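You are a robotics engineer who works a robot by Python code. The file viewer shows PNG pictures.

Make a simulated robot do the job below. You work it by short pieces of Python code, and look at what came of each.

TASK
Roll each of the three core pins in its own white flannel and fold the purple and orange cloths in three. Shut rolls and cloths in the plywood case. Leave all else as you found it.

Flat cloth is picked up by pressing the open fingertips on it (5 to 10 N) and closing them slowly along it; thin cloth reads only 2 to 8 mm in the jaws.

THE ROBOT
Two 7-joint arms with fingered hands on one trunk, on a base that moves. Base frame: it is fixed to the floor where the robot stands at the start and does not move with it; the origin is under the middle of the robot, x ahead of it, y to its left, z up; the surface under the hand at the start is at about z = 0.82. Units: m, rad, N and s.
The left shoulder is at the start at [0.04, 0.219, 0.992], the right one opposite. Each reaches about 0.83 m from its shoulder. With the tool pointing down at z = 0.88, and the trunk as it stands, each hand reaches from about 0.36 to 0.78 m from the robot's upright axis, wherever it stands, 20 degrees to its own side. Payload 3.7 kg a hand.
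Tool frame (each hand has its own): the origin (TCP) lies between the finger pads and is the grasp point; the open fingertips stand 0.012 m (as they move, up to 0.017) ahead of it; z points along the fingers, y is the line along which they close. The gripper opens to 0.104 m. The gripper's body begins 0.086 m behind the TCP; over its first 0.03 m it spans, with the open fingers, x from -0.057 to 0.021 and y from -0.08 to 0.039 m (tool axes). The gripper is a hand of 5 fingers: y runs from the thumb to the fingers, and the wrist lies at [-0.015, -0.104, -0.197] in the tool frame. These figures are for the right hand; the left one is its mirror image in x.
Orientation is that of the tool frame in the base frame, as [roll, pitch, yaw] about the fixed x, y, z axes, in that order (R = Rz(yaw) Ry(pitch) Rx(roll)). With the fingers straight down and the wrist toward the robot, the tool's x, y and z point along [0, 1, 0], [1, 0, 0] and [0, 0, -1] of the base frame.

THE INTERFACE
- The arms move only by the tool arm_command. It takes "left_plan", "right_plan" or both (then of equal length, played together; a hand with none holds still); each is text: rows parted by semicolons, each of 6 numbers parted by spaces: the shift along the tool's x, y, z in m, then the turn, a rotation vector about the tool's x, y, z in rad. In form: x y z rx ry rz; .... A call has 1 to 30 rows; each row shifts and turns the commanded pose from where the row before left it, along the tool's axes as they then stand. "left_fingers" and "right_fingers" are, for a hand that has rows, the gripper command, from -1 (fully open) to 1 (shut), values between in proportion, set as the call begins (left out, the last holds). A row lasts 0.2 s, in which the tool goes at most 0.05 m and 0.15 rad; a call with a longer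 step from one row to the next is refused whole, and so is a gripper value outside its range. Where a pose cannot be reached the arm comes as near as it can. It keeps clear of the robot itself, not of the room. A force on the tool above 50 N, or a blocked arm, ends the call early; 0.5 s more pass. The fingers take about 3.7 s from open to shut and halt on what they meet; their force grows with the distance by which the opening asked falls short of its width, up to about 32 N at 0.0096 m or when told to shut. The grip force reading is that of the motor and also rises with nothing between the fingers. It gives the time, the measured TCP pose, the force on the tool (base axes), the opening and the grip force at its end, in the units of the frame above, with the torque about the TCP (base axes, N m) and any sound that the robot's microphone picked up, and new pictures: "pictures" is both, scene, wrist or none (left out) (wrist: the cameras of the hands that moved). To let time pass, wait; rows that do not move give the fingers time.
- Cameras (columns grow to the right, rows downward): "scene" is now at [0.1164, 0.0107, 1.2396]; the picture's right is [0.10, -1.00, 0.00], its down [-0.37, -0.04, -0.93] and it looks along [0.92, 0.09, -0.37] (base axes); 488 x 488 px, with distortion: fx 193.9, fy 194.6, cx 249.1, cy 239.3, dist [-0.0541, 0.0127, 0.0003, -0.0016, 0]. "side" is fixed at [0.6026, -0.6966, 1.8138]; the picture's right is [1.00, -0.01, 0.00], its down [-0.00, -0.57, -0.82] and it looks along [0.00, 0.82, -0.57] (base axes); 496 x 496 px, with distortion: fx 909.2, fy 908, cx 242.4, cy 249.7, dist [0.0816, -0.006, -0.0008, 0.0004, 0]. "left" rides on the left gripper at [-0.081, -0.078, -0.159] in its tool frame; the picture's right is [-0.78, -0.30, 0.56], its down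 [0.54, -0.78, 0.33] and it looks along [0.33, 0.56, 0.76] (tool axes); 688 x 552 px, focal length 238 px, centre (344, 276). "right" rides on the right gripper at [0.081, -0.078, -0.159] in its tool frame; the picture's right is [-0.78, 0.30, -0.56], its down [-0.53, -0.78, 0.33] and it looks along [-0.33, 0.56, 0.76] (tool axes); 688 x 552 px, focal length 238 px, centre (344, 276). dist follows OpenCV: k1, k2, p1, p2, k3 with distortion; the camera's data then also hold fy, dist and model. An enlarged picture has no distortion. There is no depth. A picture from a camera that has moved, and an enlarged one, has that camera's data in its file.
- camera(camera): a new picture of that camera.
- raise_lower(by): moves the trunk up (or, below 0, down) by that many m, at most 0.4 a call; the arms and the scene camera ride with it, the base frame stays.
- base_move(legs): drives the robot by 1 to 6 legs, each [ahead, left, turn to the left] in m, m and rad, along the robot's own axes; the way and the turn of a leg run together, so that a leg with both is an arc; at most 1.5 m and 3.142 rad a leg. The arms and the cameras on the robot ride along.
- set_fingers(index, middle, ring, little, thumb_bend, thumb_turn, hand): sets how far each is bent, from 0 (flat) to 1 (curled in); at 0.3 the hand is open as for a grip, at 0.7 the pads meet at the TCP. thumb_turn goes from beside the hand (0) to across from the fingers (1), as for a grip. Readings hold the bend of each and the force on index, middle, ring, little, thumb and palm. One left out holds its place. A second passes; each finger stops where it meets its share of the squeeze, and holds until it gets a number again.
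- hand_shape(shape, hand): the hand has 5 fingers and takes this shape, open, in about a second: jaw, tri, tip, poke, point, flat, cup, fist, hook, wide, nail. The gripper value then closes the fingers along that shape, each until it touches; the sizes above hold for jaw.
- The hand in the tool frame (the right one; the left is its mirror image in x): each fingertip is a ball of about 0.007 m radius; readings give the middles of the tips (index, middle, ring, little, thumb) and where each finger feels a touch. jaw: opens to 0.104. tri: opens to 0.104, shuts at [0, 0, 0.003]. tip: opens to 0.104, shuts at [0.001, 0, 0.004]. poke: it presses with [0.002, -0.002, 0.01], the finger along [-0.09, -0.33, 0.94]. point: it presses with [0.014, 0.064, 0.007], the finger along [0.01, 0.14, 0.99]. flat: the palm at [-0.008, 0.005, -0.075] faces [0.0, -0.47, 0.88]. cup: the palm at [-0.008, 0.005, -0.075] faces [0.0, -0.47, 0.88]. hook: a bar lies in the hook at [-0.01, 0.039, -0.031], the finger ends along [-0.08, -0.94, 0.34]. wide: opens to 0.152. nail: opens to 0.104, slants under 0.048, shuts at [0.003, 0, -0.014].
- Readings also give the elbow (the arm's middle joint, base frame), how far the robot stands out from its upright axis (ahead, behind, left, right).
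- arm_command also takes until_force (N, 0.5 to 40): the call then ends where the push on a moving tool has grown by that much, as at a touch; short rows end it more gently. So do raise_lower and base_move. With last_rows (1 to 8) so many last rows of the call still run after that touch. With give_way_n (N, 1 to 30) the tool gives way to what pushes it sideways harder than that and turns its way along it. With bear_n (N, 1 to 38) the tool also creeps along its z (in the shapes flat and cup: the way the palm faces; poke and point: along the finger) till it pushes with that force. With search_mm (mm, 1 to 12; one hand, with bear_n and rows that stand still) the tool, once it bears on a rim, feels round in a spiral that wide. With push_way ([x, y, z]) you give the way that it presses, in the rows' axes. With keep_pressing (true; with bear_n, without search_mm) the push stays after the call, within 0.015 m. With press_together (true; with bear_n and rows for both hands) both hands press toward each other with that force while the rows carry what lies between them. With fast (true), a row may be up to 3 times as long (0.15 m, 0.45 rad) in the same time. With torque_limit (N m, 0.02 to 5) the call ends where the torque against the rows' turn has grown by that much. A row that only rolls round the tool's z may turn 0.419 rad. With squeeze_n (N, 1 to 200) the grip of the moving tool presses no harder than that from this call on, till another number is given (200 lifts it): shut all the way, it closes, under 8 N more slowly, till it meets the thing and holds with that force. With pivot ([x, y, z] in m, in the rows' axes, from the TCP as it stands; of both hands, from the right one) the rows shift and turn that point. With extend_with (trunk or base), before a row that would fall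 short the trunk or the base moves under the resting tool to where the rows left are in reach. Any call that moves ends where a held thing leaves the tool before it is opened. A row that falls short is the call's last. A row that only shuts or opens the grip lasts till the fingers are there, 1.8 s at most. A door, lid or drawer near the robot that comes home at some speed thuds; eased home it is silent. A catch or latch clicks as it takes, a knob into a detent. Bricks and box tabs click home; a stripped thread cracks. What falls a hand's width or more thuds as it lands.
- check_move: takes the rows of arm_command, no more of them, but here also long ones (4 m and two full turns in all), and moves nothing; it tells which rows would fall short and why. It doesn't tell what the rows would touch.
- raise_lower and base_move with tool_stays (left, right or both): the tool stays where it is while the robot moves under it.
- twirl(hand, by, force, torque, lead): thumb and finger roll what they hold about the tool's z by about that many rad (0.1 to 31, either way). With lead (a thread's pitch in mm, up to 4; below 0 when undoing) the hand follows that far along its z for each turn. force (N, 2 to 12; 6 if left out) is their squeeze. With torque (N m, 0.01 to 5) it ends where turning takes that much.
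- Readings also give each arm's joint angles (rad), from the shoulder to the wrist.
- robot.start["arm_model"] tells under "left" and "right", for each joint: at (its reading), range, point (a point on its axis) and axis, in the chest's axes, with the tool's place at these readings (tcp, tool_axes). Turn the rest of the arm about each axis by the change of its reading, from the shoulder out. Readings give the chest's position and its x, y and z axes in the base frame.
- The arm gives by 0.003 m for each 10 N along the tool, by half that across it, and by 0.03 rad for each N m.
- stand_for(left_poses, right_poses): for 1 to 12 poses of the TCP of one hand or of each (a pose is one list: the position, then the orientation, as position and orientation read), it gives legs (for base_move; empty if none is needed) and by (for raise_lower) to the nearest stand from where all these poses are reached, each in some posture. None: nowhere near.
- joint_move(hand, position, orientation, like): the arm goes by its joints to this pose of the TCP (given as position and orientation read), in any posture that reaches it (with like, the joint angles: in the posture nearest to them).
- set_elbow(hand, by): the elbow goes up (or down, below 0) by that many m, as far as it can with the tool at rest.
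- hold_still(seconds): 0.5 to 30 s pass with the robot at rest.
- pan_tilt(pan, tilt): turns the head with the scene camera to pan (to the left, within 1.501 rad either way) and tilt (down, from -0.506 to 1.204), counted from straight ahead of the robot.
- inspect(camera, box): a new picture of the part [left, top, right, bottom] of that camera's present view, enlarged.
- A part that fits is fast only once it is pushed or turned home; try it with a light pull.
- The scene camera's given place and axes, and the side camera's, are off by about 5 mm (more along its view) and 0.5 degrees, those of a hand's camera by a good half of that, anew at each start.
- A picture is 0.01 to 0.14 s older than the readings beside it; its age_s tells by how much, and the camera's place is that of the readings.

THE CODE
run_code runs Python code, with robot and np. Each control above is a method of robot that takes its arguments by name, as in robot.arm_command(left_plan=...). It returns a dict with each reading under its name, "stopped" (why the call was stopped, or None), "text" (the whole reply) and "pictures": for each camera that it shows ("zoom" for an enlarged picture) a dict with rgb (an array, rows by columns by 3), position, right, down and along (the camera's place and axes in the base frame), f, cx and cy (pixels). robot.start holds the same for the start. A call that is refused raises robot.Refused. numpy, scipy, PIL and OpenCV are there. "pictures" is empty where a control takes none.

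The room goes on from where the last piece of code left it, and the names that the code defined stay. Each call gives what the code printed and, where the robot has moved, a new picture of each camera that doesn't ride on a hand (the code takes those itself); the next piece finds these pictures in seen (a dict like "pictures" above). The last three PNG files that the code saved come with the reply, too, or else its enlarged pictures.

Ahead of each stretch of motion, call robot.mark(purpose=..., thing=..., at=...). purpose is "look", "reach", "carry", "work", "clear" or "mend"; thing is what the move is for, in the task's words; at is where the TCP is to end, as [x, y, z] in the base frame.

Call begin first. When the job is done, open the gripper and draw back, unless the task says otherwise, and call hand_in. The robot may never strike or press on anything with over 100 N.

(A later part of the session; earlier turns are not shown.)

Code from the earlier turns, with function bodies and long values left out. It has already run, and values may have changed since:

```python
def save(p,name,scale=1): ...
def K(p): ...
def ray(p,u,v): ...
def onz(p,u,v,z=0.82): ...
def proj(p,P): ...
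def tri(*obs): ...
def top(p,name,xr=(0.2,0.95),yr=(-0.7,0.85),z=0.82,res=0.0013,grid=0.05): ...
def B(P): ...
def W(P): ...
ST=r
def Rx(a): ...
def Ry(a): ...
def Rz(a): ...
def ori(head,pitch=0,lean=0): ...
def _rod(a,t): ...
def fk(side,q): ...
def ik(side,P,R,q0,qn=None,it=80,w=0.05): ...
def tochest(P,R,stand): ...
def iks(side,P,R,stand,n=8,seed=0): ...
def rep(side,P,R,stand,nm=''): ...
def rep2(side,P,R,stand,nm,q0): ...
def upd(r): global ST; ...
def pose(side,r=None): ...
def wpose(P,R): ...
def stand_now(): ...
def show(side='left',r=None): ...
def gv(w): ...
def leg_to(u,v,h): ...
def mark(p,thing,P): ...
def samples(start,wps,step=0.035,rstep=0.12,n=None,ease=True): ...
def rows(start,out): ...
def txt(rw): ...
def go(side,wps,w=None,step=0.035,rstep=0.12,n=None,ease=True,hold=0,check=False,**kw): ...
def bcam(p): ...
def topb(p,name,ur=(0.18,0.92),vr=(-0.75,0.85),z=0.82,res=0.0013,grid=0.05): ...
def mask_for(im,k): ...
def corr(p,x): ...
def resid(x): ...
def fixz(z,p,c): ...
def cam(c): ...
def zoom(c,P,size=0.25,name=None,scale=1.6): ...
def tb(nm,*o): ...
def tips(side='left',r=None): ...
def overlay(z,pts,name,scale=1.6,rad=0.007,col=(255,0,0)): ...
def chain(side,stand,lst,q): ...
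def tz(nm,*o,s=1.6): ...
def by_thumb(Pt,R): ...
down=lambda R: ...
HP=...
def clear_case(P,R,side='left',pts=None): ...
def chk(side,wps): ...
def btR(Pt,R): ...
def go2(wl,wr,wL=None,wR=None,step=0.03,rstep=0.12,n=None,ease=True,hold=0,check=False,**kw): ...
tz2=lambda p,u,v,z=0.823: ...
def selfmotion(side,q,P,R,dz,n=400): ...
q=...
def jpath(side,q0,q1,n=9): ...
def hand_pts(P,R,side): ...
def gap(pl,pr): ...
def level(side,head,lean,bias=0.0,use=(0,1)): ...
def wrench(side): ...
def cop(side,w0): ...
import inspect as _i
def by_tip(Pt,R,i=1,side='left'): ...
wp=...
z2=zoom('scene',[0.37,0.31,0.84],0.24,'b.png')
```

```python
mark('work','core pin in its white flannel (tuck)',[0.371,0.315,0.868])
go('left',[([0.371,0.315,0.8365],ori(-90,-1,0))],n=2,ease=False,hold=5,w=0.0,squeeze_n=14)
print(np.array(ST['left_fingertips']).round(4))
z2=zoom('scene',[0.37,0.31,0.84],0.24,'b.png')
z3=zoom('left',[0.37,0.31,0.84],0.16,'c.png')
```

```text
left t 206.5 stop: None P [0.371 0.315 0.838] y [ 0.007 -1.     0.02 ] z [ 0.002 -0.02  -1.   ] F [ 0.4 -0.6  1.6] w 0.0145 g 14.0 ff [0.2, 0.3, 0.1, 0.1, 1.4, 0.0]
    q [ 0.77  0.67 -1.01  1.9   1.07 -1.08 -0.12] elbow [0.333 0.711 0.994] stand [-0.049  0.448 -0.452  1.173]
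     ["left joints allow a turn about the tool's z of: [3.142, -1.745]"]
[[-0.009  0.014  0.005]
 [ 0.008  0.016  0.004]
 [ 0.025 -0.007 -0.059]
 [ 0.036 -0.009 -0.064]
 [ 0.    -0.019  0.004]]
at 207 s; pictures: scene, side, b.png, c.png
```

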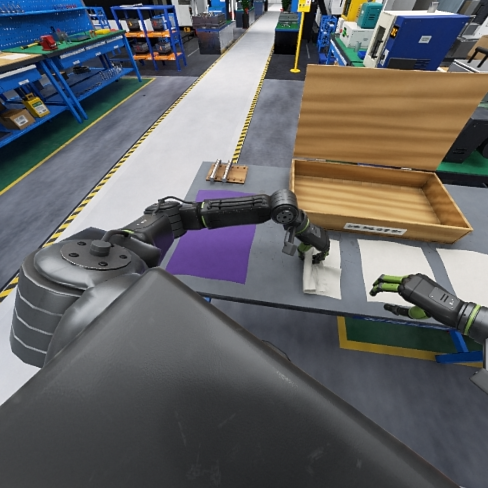

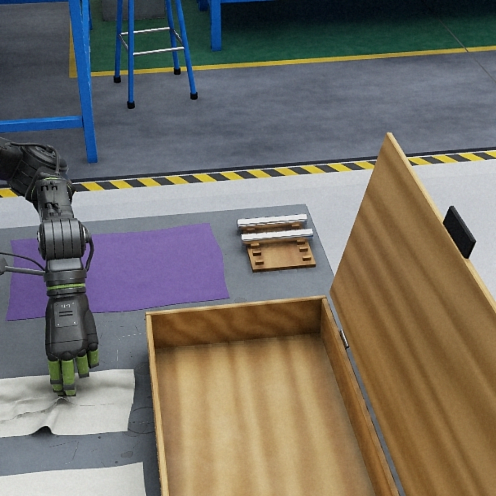

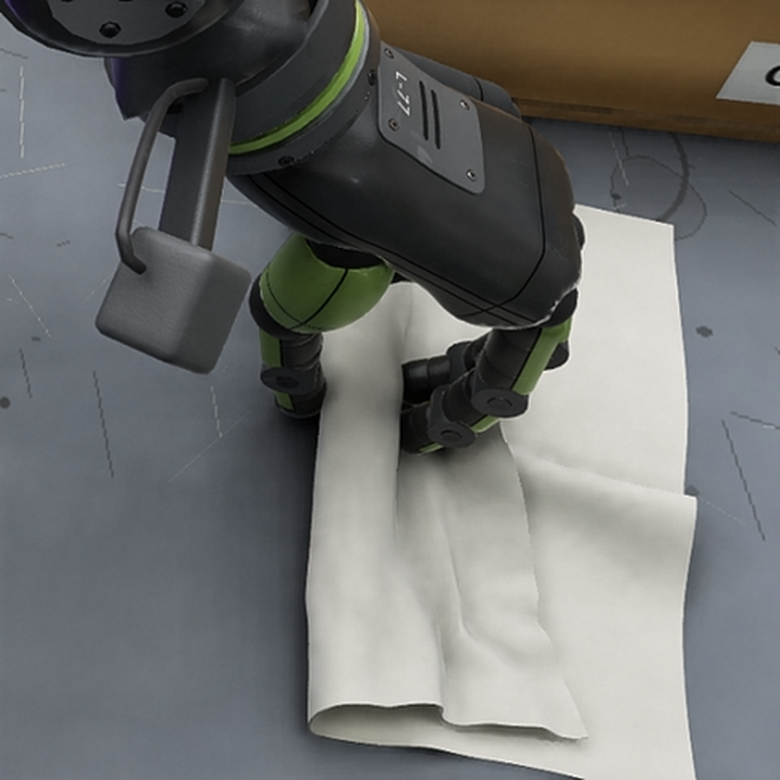

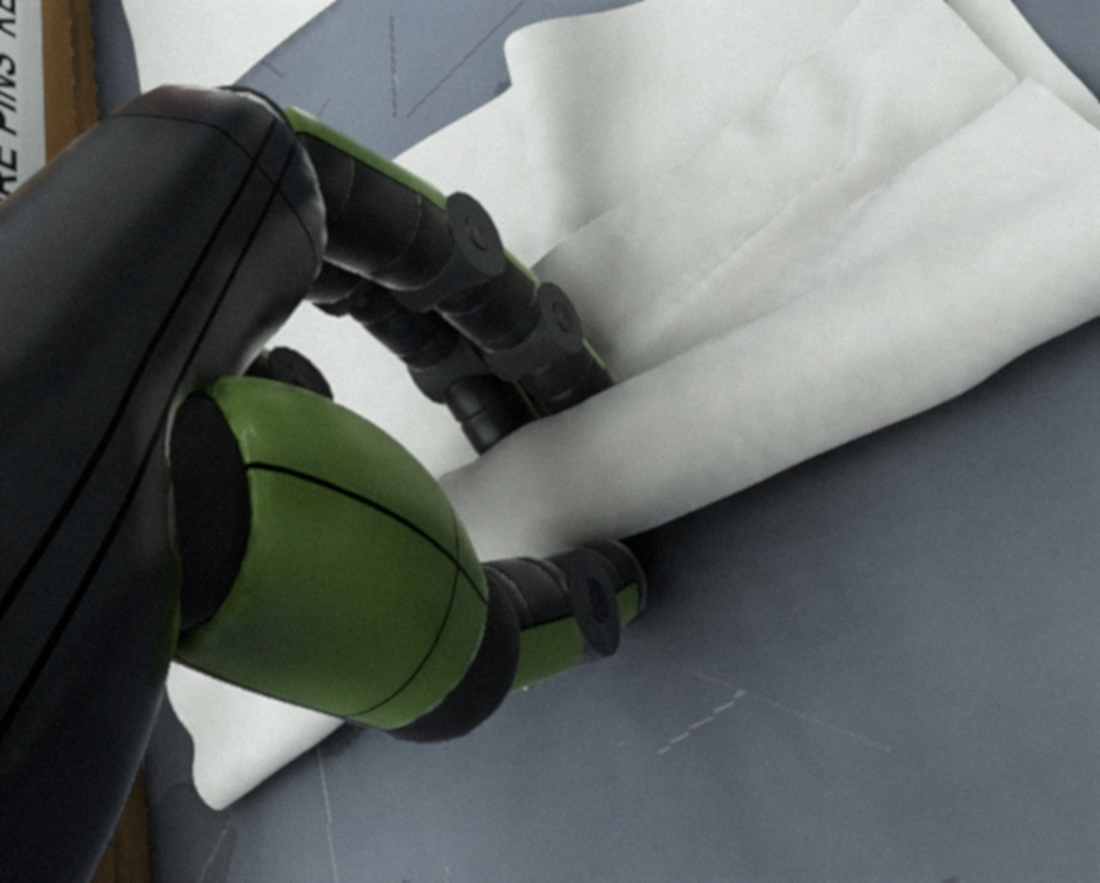

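```python
wp=[([0.371,0.315,0.847],ori(-90,3,0)),([0.371,0.312,0.860],ori(-90,22,0)),([0.371,0.306,0.872],ori(-90,52,0))]
for a in wp: print(clear_case(np.array(a[0]),a[1]),gap((np.array(a[0]),a[1]),pose('right')))
print(go('left',wp,step=0.006,rstep=0.08,check=True).split('\n')[0])
```

```text
(0.0767, 0.833) (0.122, 16, 4)
(0.0768, 0.8398) (0.103, 16, 4)
(0.075, 0.844) (0.066, 30, 16)
every row is in reach
at 207 s; pictures: scene, side
```

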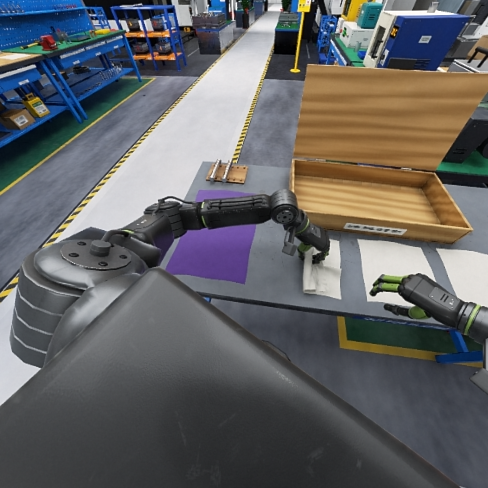

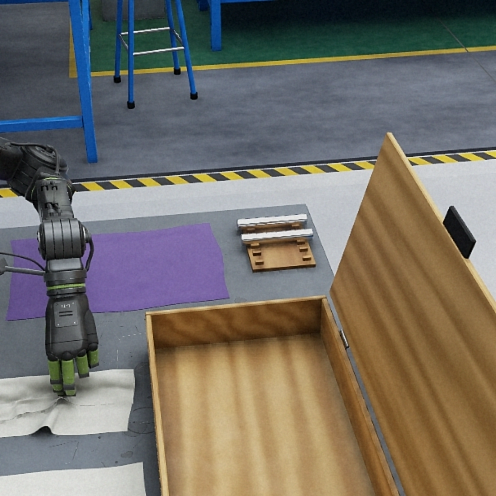

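```python
go('left',wp,step=0.006,rstep=0.08)
print(np.array(ST['left_fingertips']).round(4))
z1=zoom('right',[0.37,0.31,0.85],0.2,'a.png')
z2=zoom('scene',[0.37,0.31,0.84],0.28,'b.png')
z3=zoom('left',[0.36,0.31,0.85],0.2,'c.png')
```

```text
left t 209.9 stop: None P [0.371 0.306 0.871] y [-0.005 -0.619 -0.786] z [ 0.002  0.786 -0.619] F [ 1.1  0.  -5.4] w 0.0139 g 13.7 ff [0.8, 0.8, 0.0, 0.1, 1.4, 0.0]
    q [ 1.27  0.12 -1.43  1.26  1.25 -1.83 -0.  ] elbow [0.366 0.512 1.082] stand [-0.049  0.448 -0.452  1.172]
     ["left joints allow a turn about the tool's z of: [0.873, -1.222]"]
[[-0.009  0.014  0.005]
 [ 0.008  0.015  0.004]
 [ 0.025 -0.004 -0.066]
 [ 0.037 -0.005 -0.071]
 [ 0.    -0.019  0.004]]
at 214 s; pictures: scene, side, a.png, b.png, c.png
```

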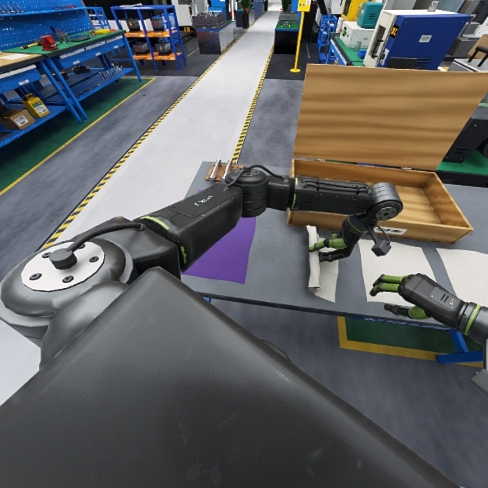

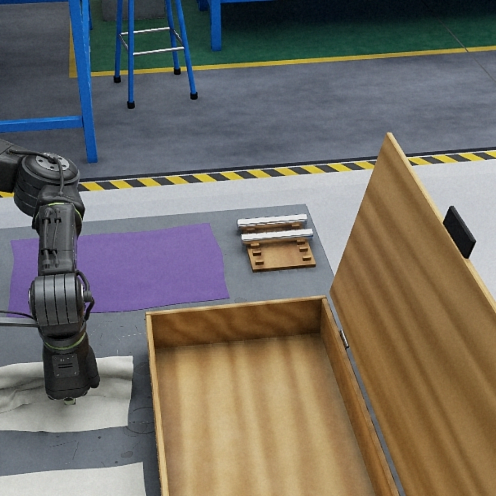

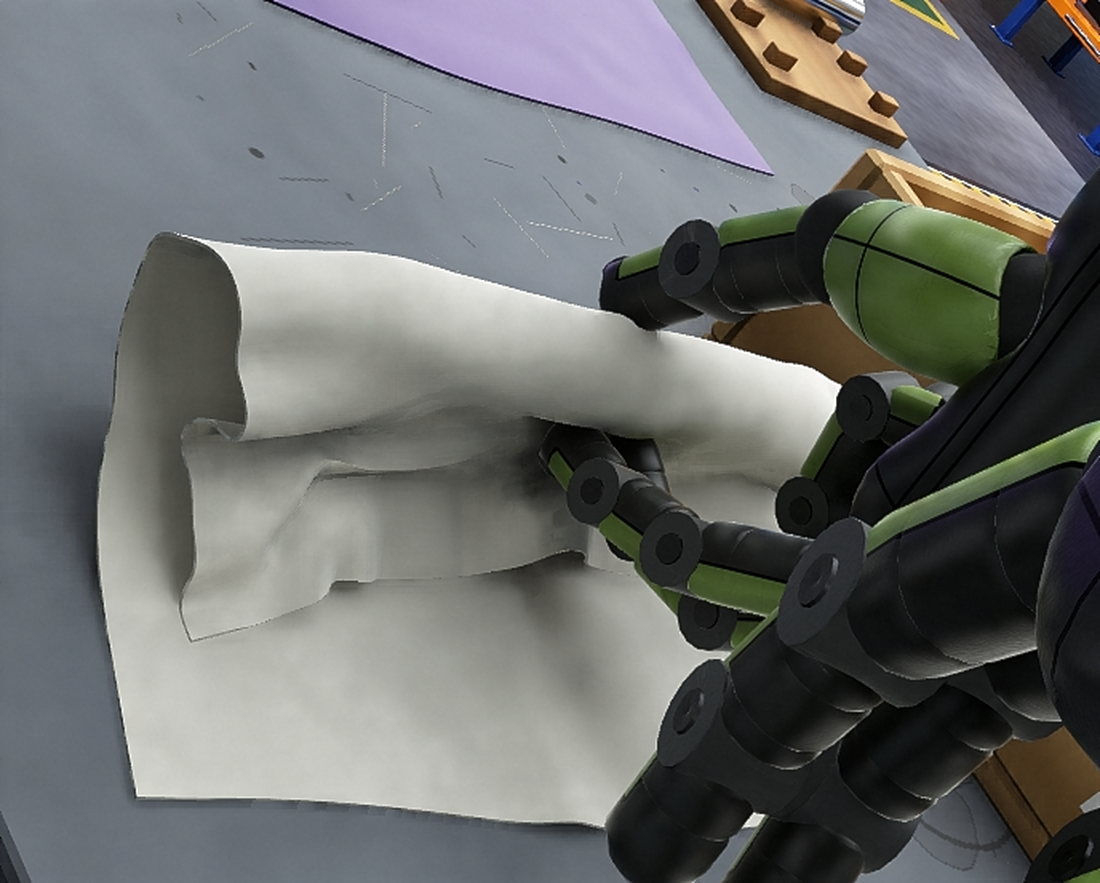

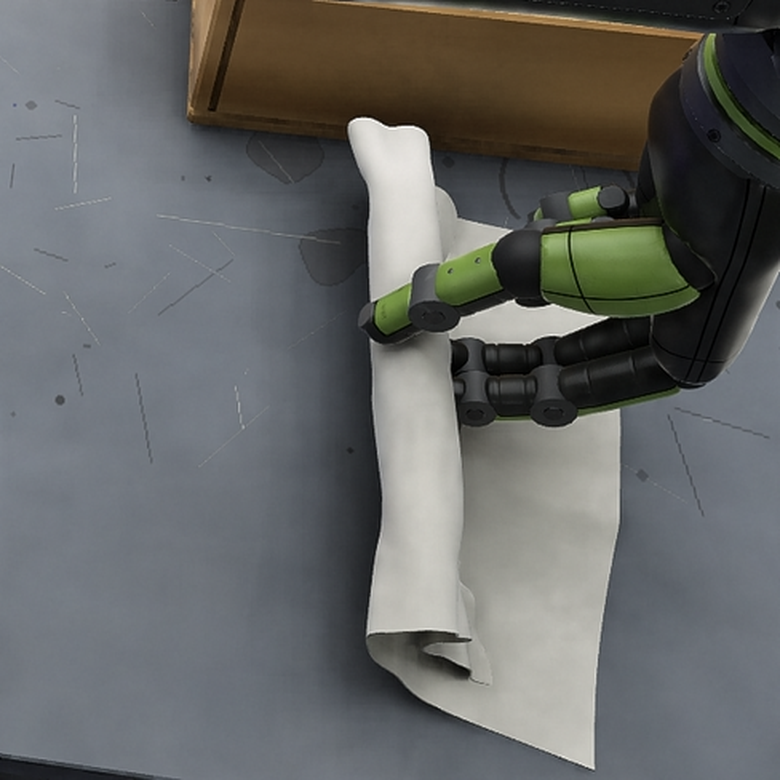

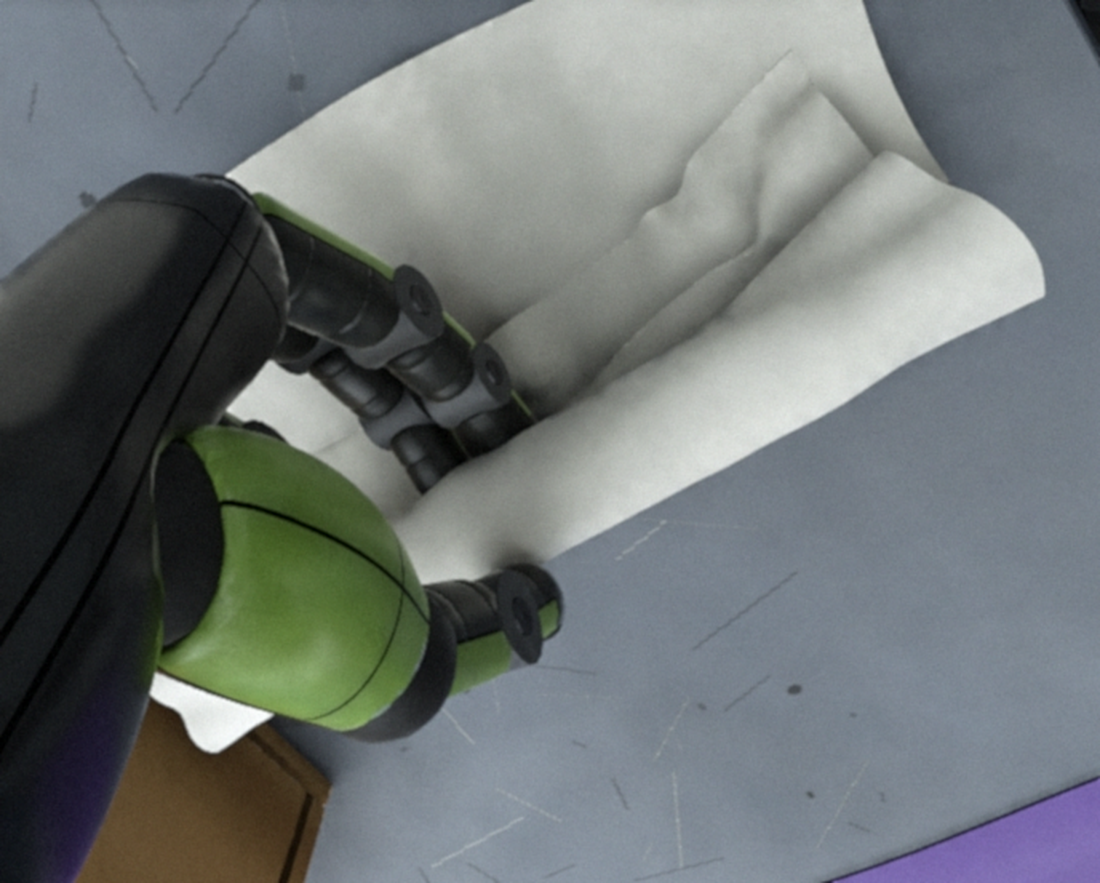

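```python
for nm,(x,y) in [('front near',(595,768)),('front',(608,600)),('front',(620,520)),('front',(620,430))]:
    print(nm,B(onz(z2,x/1.6,y/1.6,0.823)).round(3))
for nm,(x,y),zz in [('flap corner',(192,640),0.826),('flap',(330,595),0.827),('flap',(480,572),0.827),('flap',(580,555),0.83),('flap',(630,575),0.827),('front near',(136,797),0.823),('front',(600,828),0.823)]:
    print('R',nm,B(onz(z1,x/1.6,y/1.6,zz)).round(3))
for nm,(x,y),zz in [('flap corner',(792,50),0.826),('flap',(680,190),0.827),('flap',(560,290),0.827),('flap',(490,335),0.83),('flap far',(320,452),0.827),('front',(400,60),0.823),('front',(240,170),0.823)]:
    print('L',nm,B(onz(z3,x/1.6,y/1.6,zz)).round(3))
print(tips('left'))
```

```text
front near [0.246 0.242 0.823]
front [0.306 0.231 0.823]
front [0.338 0.223 0.823]
front [0.376 0.219 0.823]
R flap corner [0.271 0.275 0.826]
R flap [0.307 0.285 0.827]
R flap [0.353 0.292 0.827]
R flap [0.386 0.295 0.83 ]
R flap [0.404 0.292 0.827]
R front near [0.249 0.246 0.823]
R front [0.35  0.226 0.823]
L flap corner [0.273 0.273 0.826]
L flap [0.307 0.284 0.827]
L flap [0.342 0.288 0.827]
L flap [0.362 0.286 0.83 ]
L flap far [0.421 0.288 0.827]
L front [0.34  0.224 0.823]
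L front [0.387 0.22  0.823]
[[0.362 0.301 0.857]
 [0.379 0.3   0.857]
 [0.396 0.257 0.915]
 [0.408 0.253 0.919]
 [0.371 0.321 0.884]]
at 214 s; pictures: none, as the robot has not moved
```

```python
mark('work','core pin in its white flannel (tuck)',[0.371,0.313,0.847])
go('left',[([0.371,0.308,0.858],ori(-90,45,0)),([0.371,0.313,0.8475],ori(-90,25,0))],step=0.005,rstep=0.08,until_force=3)
z1=zoom('right',[0.37,0.31,0.84],0.2,'a.png')
z2=zoom('scene',[0.37,0.31,0.84],0.28,'b.png')
```

```text
left t 216.9 stop: None P [0.371 0.313 0.847] y [-0.    -0.904 -0.427] z [-0.     0.427 -0.904] F [ 0.8 -0.  -4.6] w 0.0139 g 14.0 ff [0.8, 0.7, 0.0, 0.0, 1.7, 0.0]
    q [ 1.16  0.46 -1.35  1.68  1.19 -1.43  0.06] elbow [0.381 0.618 1.059] stand [-0.049  0.448 -0.452  1.172]
     ["left joints allow a turn about the tool's z of: [1.745, -1.92]"]
at 220 s; pictures: scene, side, a.png, b.png
```

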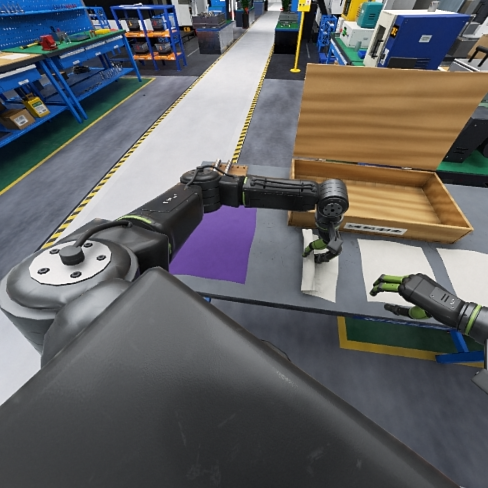

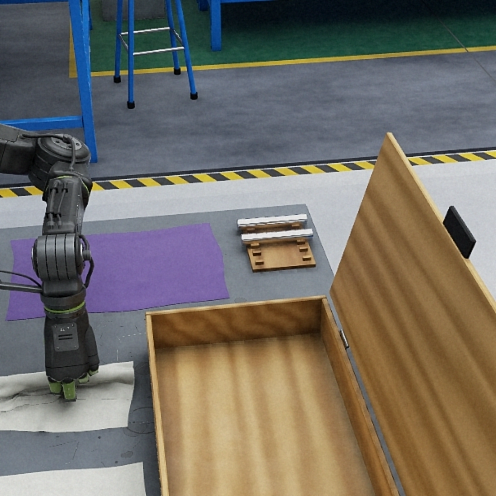

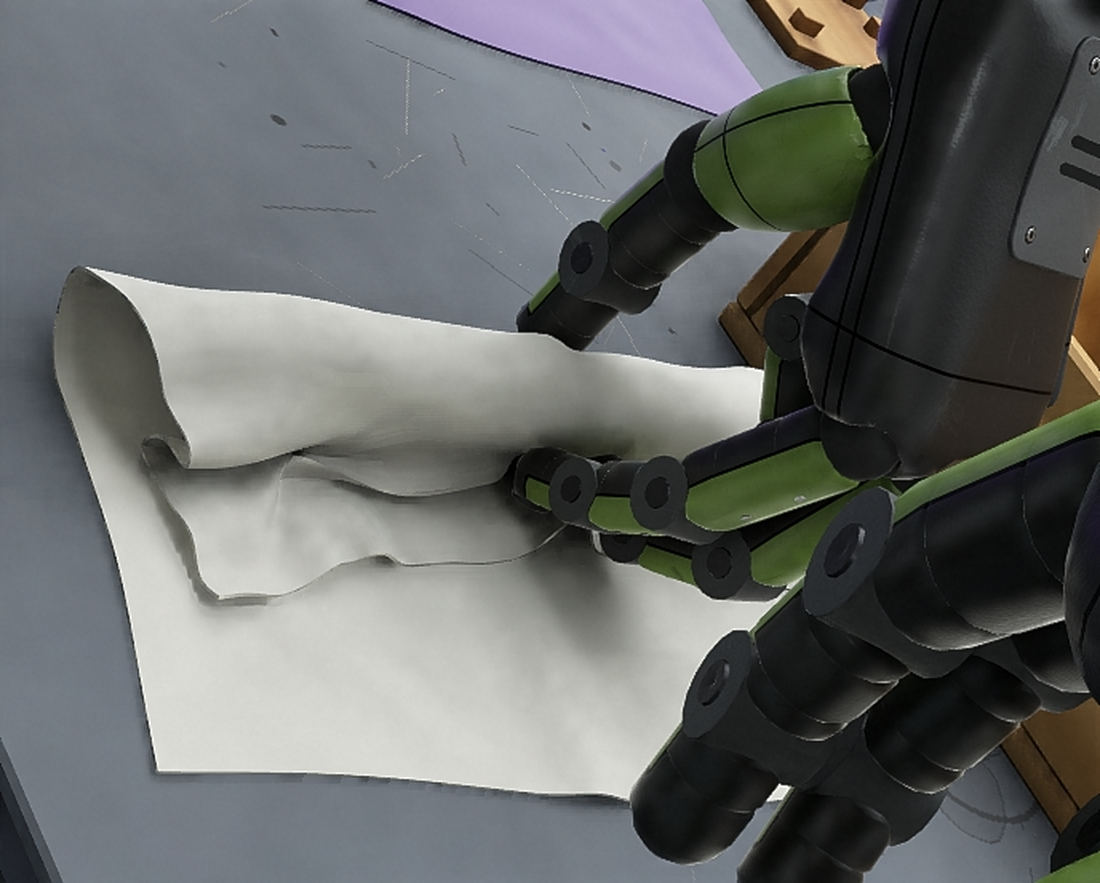

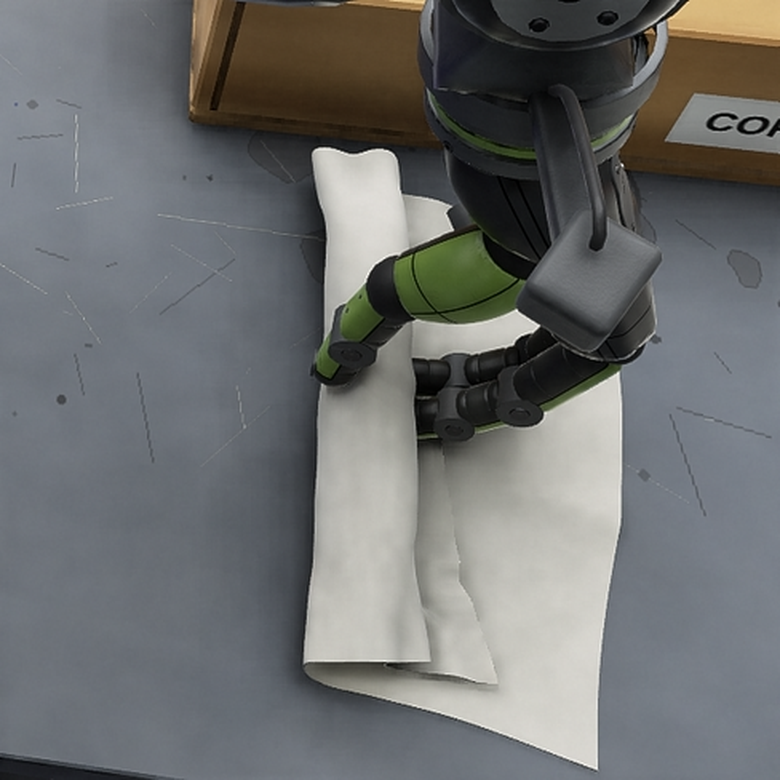

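```python
go('left',[([0.371,0.303,0.8485],ori(-90,25,0))],n=4,ease=False,w=0.04,hold=1)
z1=zoom('right',[0.37,0.31,0.84],0.2,'a.png')
z2=zoom('scene',[0.37,0.31,0.84],0.28,'b.png')
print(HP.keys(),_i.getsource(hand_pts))
```

```text
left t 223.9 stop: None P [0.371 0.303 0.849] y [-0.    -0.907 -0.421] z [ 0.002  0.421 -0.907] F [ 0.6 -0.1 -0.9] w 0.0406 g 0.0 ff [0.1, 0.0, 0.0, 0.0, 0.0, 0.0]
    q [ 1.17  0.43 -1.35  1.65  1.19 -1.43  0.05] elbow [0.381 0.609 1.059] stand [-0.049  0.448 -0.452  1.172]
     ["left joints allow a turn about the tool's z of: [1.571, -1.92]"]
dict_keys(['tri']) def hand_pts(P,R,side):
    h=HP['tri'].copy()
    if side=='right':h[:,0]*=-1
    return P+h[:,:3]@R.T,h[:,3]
at 224 s; pictures: scene, side, a.png, b.png
```

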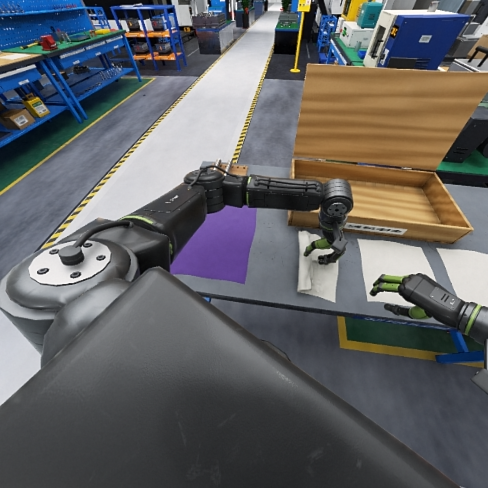

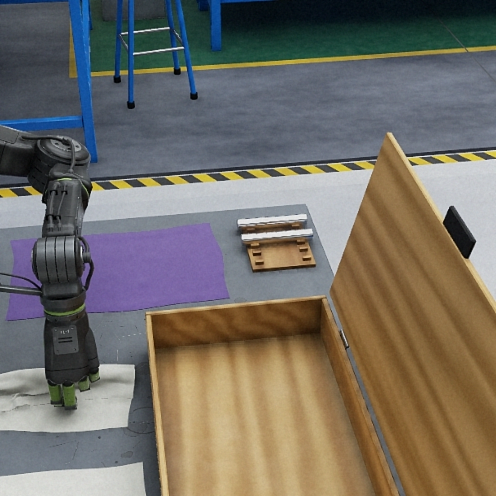

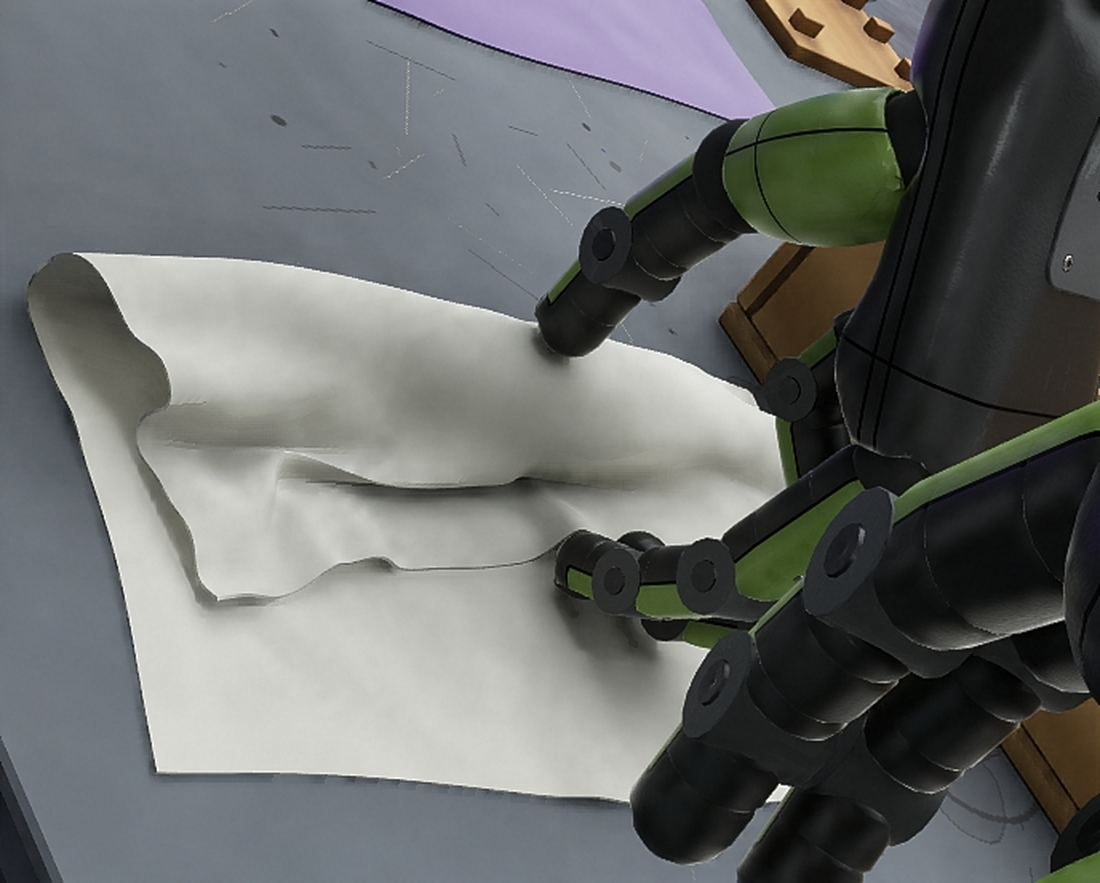

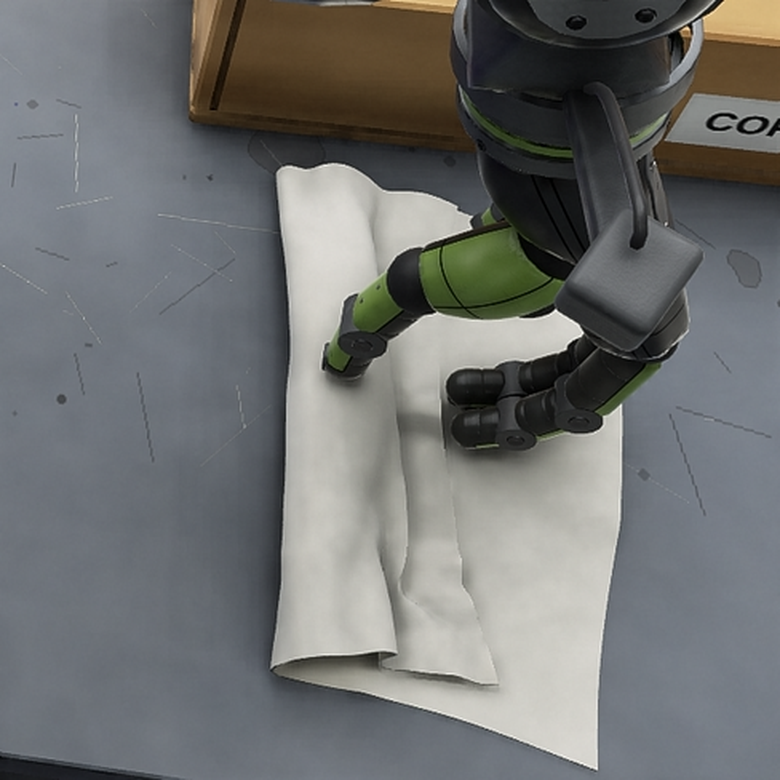

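```python
for nm,(x,y),zz in [('back near',(280,600),0.838),('back',(287,450),0.838),('back',(290,330),0.838),('back far',(283,250),0.838),('crease',(405,480),0.83),('edge',(447,480),0.826)]:
    print(nm,B(onz(z2,x/1.6,y/1.6,zz)).round(3))
wp=[([0.371,0.301,0.866],ori(-90,21,0)),([0.369,0.335,0.888],ori(-90,2,0)),([0.366,0.40,0.872],ori(-90,-22,0))]
print(chk('left',wp+[([0.366,0.40,0.80],ori(-90,-22,0)),([0.366,0.30,0.80],ori(-90,-22,0)),([0.366,0.17,0.79],ori(-90,-22,0))]))
q=np.array(ST['left_joint angles'])
for P,R in wp+[([0.366,0.40,0.80],ori(-90,-22,0)),([0.366,0.30,0.80],ori(-90,-22,0)),([0.366,0.17,0.79],ori(-90,-22,0))]:
    q=rep2('left',np.array(P),R,stand_now(),'',q)
```

```text
back near [0.283 0.348 0.838]
back [0.341 0.346 0.838]
back [0.393 0.345 0.838]
back far [0.43  0.347 0.838]
crease [0.339 0.302 0.83 ]
edge [0.344 0.286 0.826]
Traceback (most recent call last):
  File "code96", line 4, in <module>
    print(chk('left',wp+[([0.366,0.40,0.80],ori(-90,-22,0)),([0.366,0.30,0.80],ori(-90,-22,0)),([0.366,0.17,0.79],ori(-90,-22,0))]))
          ~~~^^^^^^^^^^^^^^^^^^^^^^^^^^^^^^^^^^^^^^^^^^^^^^^^^^^^^^^^^^^^^^^^^^^^^^^^^^^^^^^^^^^^^^^^^^^^^^^^^^^^^^^^^^^^^^^^^^^^^^
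  File "code57", line 5, in chk
    return robot.check_move(**{side+'_plan':txt(rows(pose(side),wps))})['text'].split('\n')[0]
                                                ~~~~^^^^^^^^^^^^^^^^
  File "code12", line 48, in rows
    rw.append(np.r_[R.T@(p-P),Rot.from_matrix(R.T@r).as_rotvec()]);P,R=p,r
                         ~^~
TypeError: unsupported operand type(s) for -: 'list' and 'list'
at 224 s; pictures: none, as the robot has not moved
```

```python
def A(wps): return [(np.array(p,float),r) for p,r in wps]
ext=A(wp+[([0.366,0.40,0.80],ori(-90,-22,0)),([0.366,0.30,0.80],ori(-90,-22,0)),([0.366,0.17,0.79],ori(-90,-22,0))])
print(chk('left',ext))
q=np.array(ST['left_joint angles'])
for P,R in ext:
    q=rep2('left',np.array(P),R,stand_now(),'',q)
```

```text
every row is in reach
               [ 1.16  0.46 -1.29  1.69  1.2  -1.41  0.04] err 0.000 elbow [0.38 0.62 1.06]
               [ 0.95  0.75 -1.09  1.98  1.2  -1.16 -0.04] err 0.000 elbow [0.35 0.72 1.04]
               [ 0.67  1.18 -1.08  2.08  1.64 -0.45 -0.62] err 0.000 elbow [0.29 0.84 1.07]
               [ 0.54  1.08 -1.11  1.93  1.74 -0.37 -0.88] err 0.000 elbow [0.28 0.83 1.04]
               [ 0.67  0.79 -1.16  1.81  1.3  -0.45 -0.44] err 0.000 elbow [0.31 0.75 0.99]
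               [ 0.77  0.39 -1.18  1.48  1.13 -0.51 -0.33] err 0.000 elbow [0.32 0.63 0.96]
at 224 s; pictures: scene, side
```

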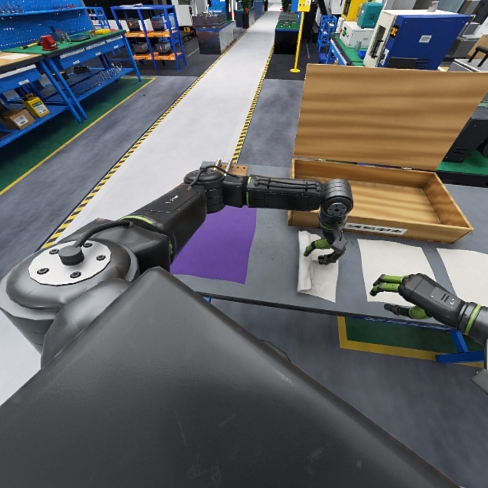

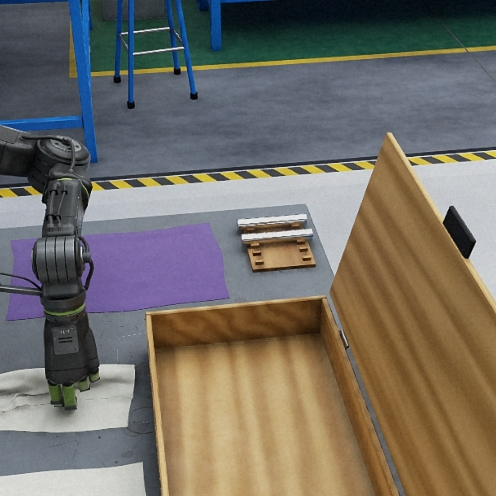

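```python
mark('reach','core pin in its white flannel (roll)',[0.366,0.405,0.80])
go('left',wp,step=0.025,rstep=0.12,w=0.07)
upd(robot.hand_shape(shape='flat',hand='left'));show('left')
ft=np.array(ST['left_fingertips']);print(ft.round(4));print(tips('left'))
print({k:v for k,v in ST.items() if k.startswith('left') and ('bend' in k or 'touch' in k)})
z1=zoom('right',[0.37,0.38,0.89],0.34,'a.png')
z2=zoom('scene',[0.37,0.38,0.88],0.34,'b.png')
z3=zoom('left',[0.37,0.35,0.88],0.3,'c.png')
```

```text
left t 226.2 stop: None P [0.366 0.401 0.872] y [ 0.005 -0.927  0.376] z [-0.001 -0.376 -0.927] F [-0.4  0.4  0.6] w 0.0685 g 0.0 ff [0.0, 0.0, 0.0, 0.0, 0.0, 0.0]
    q [ 0.64  1.18 -1.06  2.1   1.62 -0.45 -0.59] elbow [0.29  0.847 1.069] stand [-0.049  0.448 -0.452  1.172]
     ["left joints allow a turn about the tool's z of: [3.316, 0.0]"]
left t 227.1 stop: None P [0.366 0.401 0.872] y [ 0.005 -0.927  0.374] z [-0.004 -0.374 -0.927] F [-0.1  0.6  0.7] w 0.096 g 0.2 ff [0.0, 0.1, 0.1, 0.0, 0.1, 0.0]
    q [ 0.64  1.18 -1.06  2.1   1.62 -0.45 -0.59] elbow [0.29  0.847 1.069] stand [-0.049  0.448 -0.452  1.172]
[[-0.011  0.091 -0.022]
 [ 0.011  0.105 -0.017]
 [ 0.033  0.089 -0.016]
 [ 0.056  0.065 -0.027]
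 [-0.046  0.052 -0.046]]
[[0.355 0.324 0.926]
 [0.378 0.31  0.926]
 [0.399 0.324 0.919]
 [0.422 0.351 0.921]
 [0.32  0.369 0.934]]
{'left_bend': [0.04, 0.0, 0.08, 0.17, 0.73, 0.14]}
at 227 s; pictures: scene, side, a.png, b.png, c.png
```

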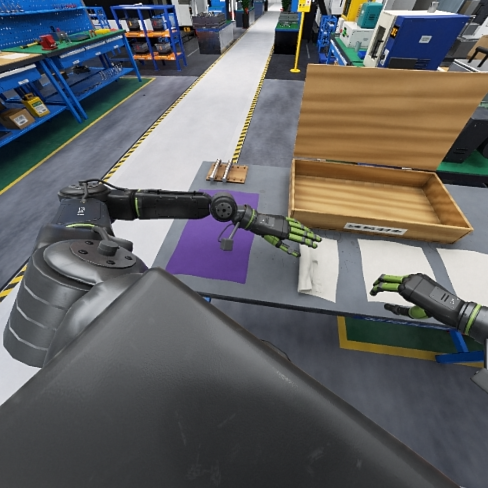

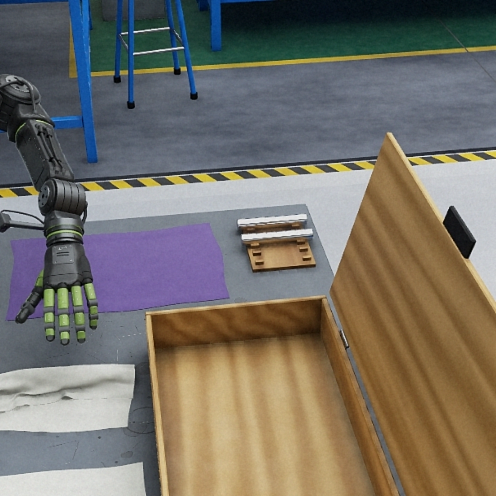

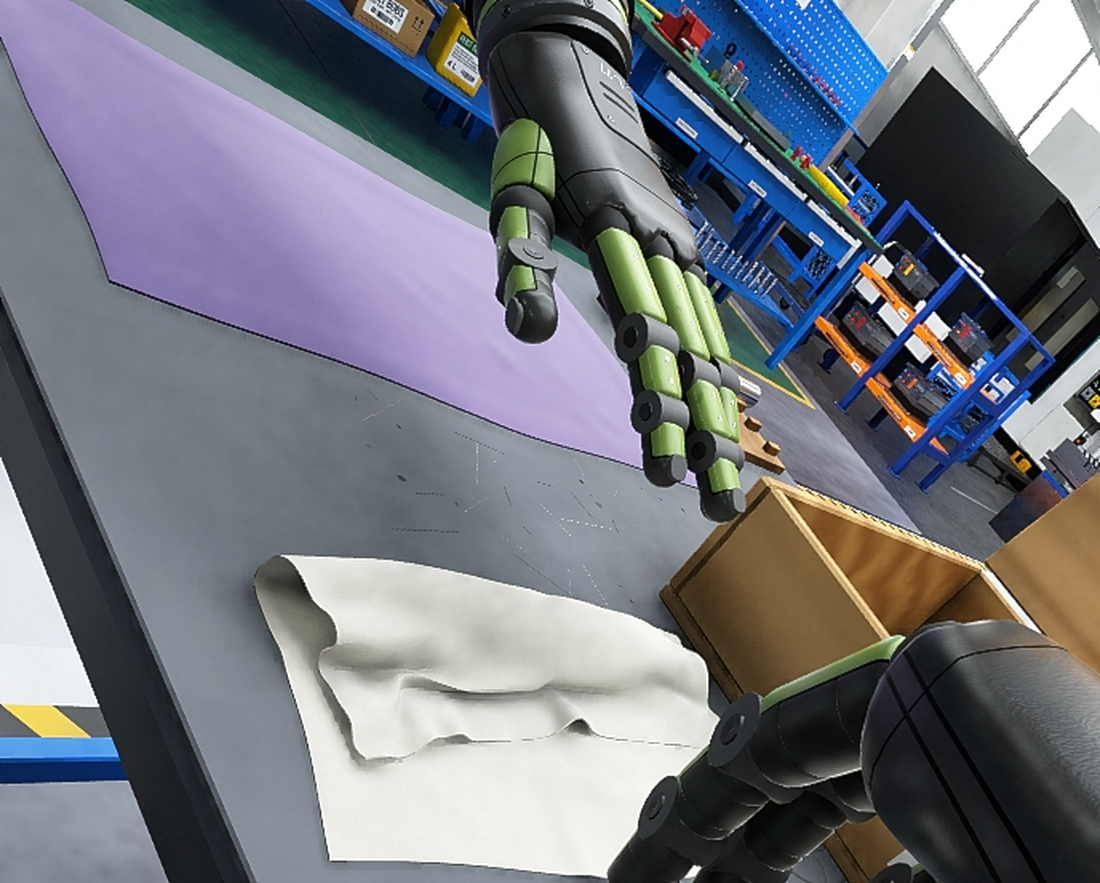

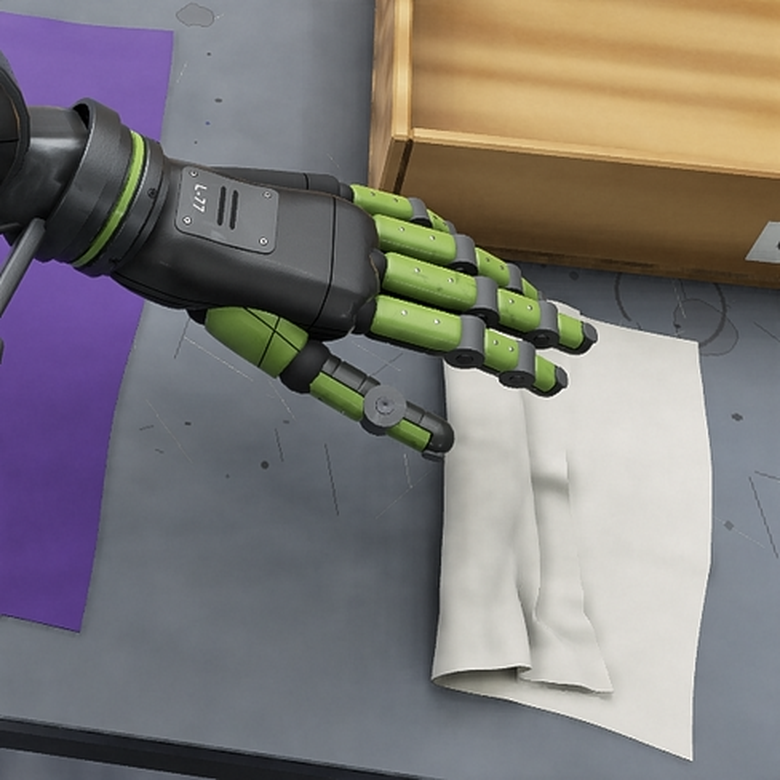

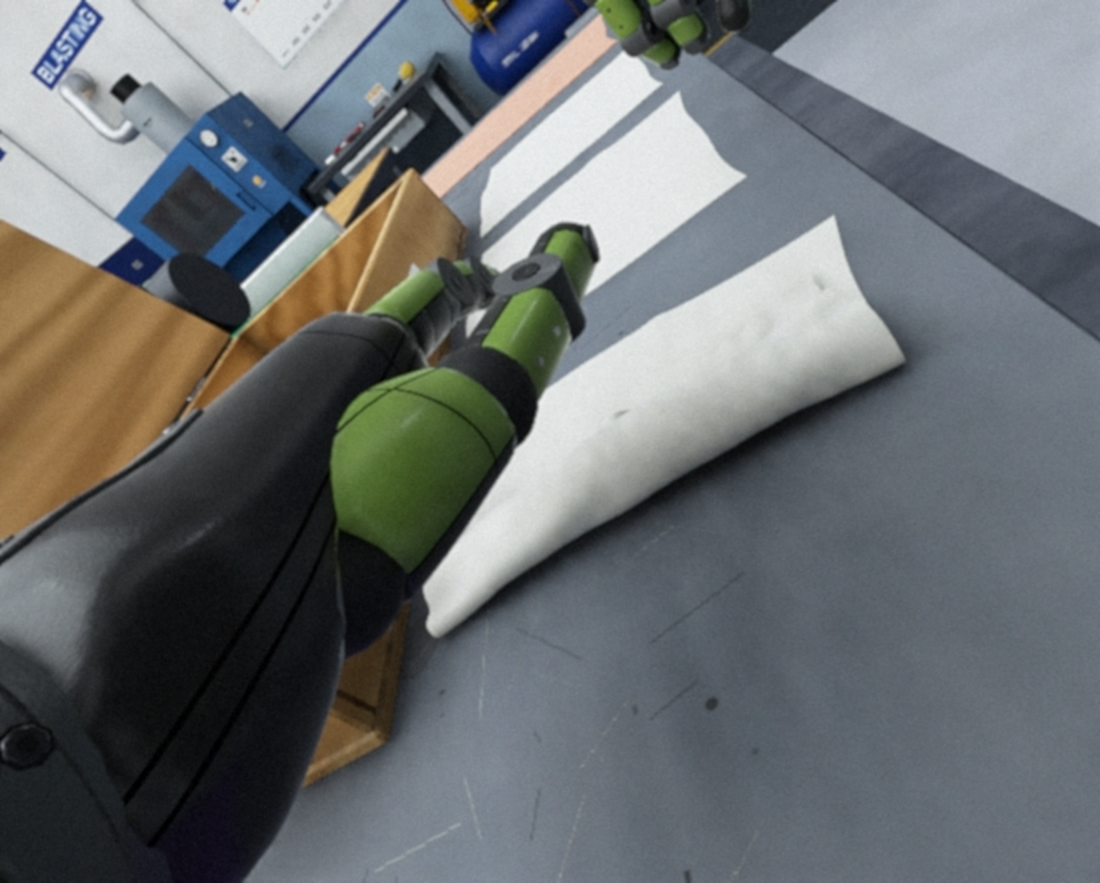

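```python
Rf=ori(-90,-22,0)
go('left',[([0.361,0.394,0.82],Rf)],step=0.02)
ft=np.array(ST['left_fingertips']);print(ft.round(4));print(tips('left'),ST['left_bend'])
w0=wrench('left')
go('left',[([0.361,0.394,0.795],Rf)],n=6,ease=False,until_force=2.0)
print(tips('left'),cop('left',w0),{k:v for k,v in ST.items() if k.startswith('left') and ('touch' in k)})
z1=zoom('right',[0.37,0.32,0.85],0.22,'a.png')
z2=zoom('scene',[0.37,0.32,0.85],0.28,'b.png')
z3=zoom('left',[0.37,0.33,0.85],0.22,'c.png')
```

```text
left t 228.6 stop: None P [0.361 0.394 0.82 ] y [ 0.003 -0.927  0.374] z [ 0.003 -0.374 -0.927] F [-0.5  0.4  0.6] w 0.096 g 0.0 ff [0.1, 0.0, 0.0, 0.0, 0.0, 0.0]
    q [ 0.56  1.1  -1.1   2.01  1.59 -0.38 -0.69] elbow [0.288 0.834 1.043] stand [-0.049  0.448 -0.452  1.172]
     ["left joints allow a turn about the tool's z of: [4.189, 0.0]"]
[[-0.011  0.096 -0.024]
 [ 0.01   0.106 -0.019]
 [ 0.032  0.098 -0.023]
 [ 0.056  0.077 -0.038]
 [-0.04   0.057 -0.047]]
[[0.351 0.314 0.878]
 [0.372 0.303 0.877]
 [0.394 0.312 0.878]
 [0.417 0.337 0.884]
 [0.322 0.358 0.885]] [0.01, 0.0, 0.0, 0.0, 0.32, 0.0]
left t 230.2 stop: None P [0.361 0.394 0.795] y [-0.005 -0.927  0.375] z [-0.    -0.375 -0.927] F [-0.4  0.3  0.4] w 0.096 g 0.1 ff [0.0, 0.0, 0.1, 0.0, 0.0, 0.1]
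    q [ 0.51  1.07 -1.1   1.94  1.66 -0.37 -0.82] elbow [0.284 0.83  1.03 ] stand [-0.049  0.448 -0.452  1.172]
     ["left joints allow a turn about the tool's z of: [4.189, 0.0]"]
[[0.349 0.315 0.854]
 [0.37  0.303 0.853]
 [0.392 0.312 0.854]
 [0.415 0.338 0.858]
 [0.321 0.359 0.86 ]] ('F', array([ 0.1, -0.1, -0.2]), 'cop(tool x,y)', array([ 0.069, -0.079])) {}
at 230 s; pictures: scene, side, a.png, b.png, c.png
```

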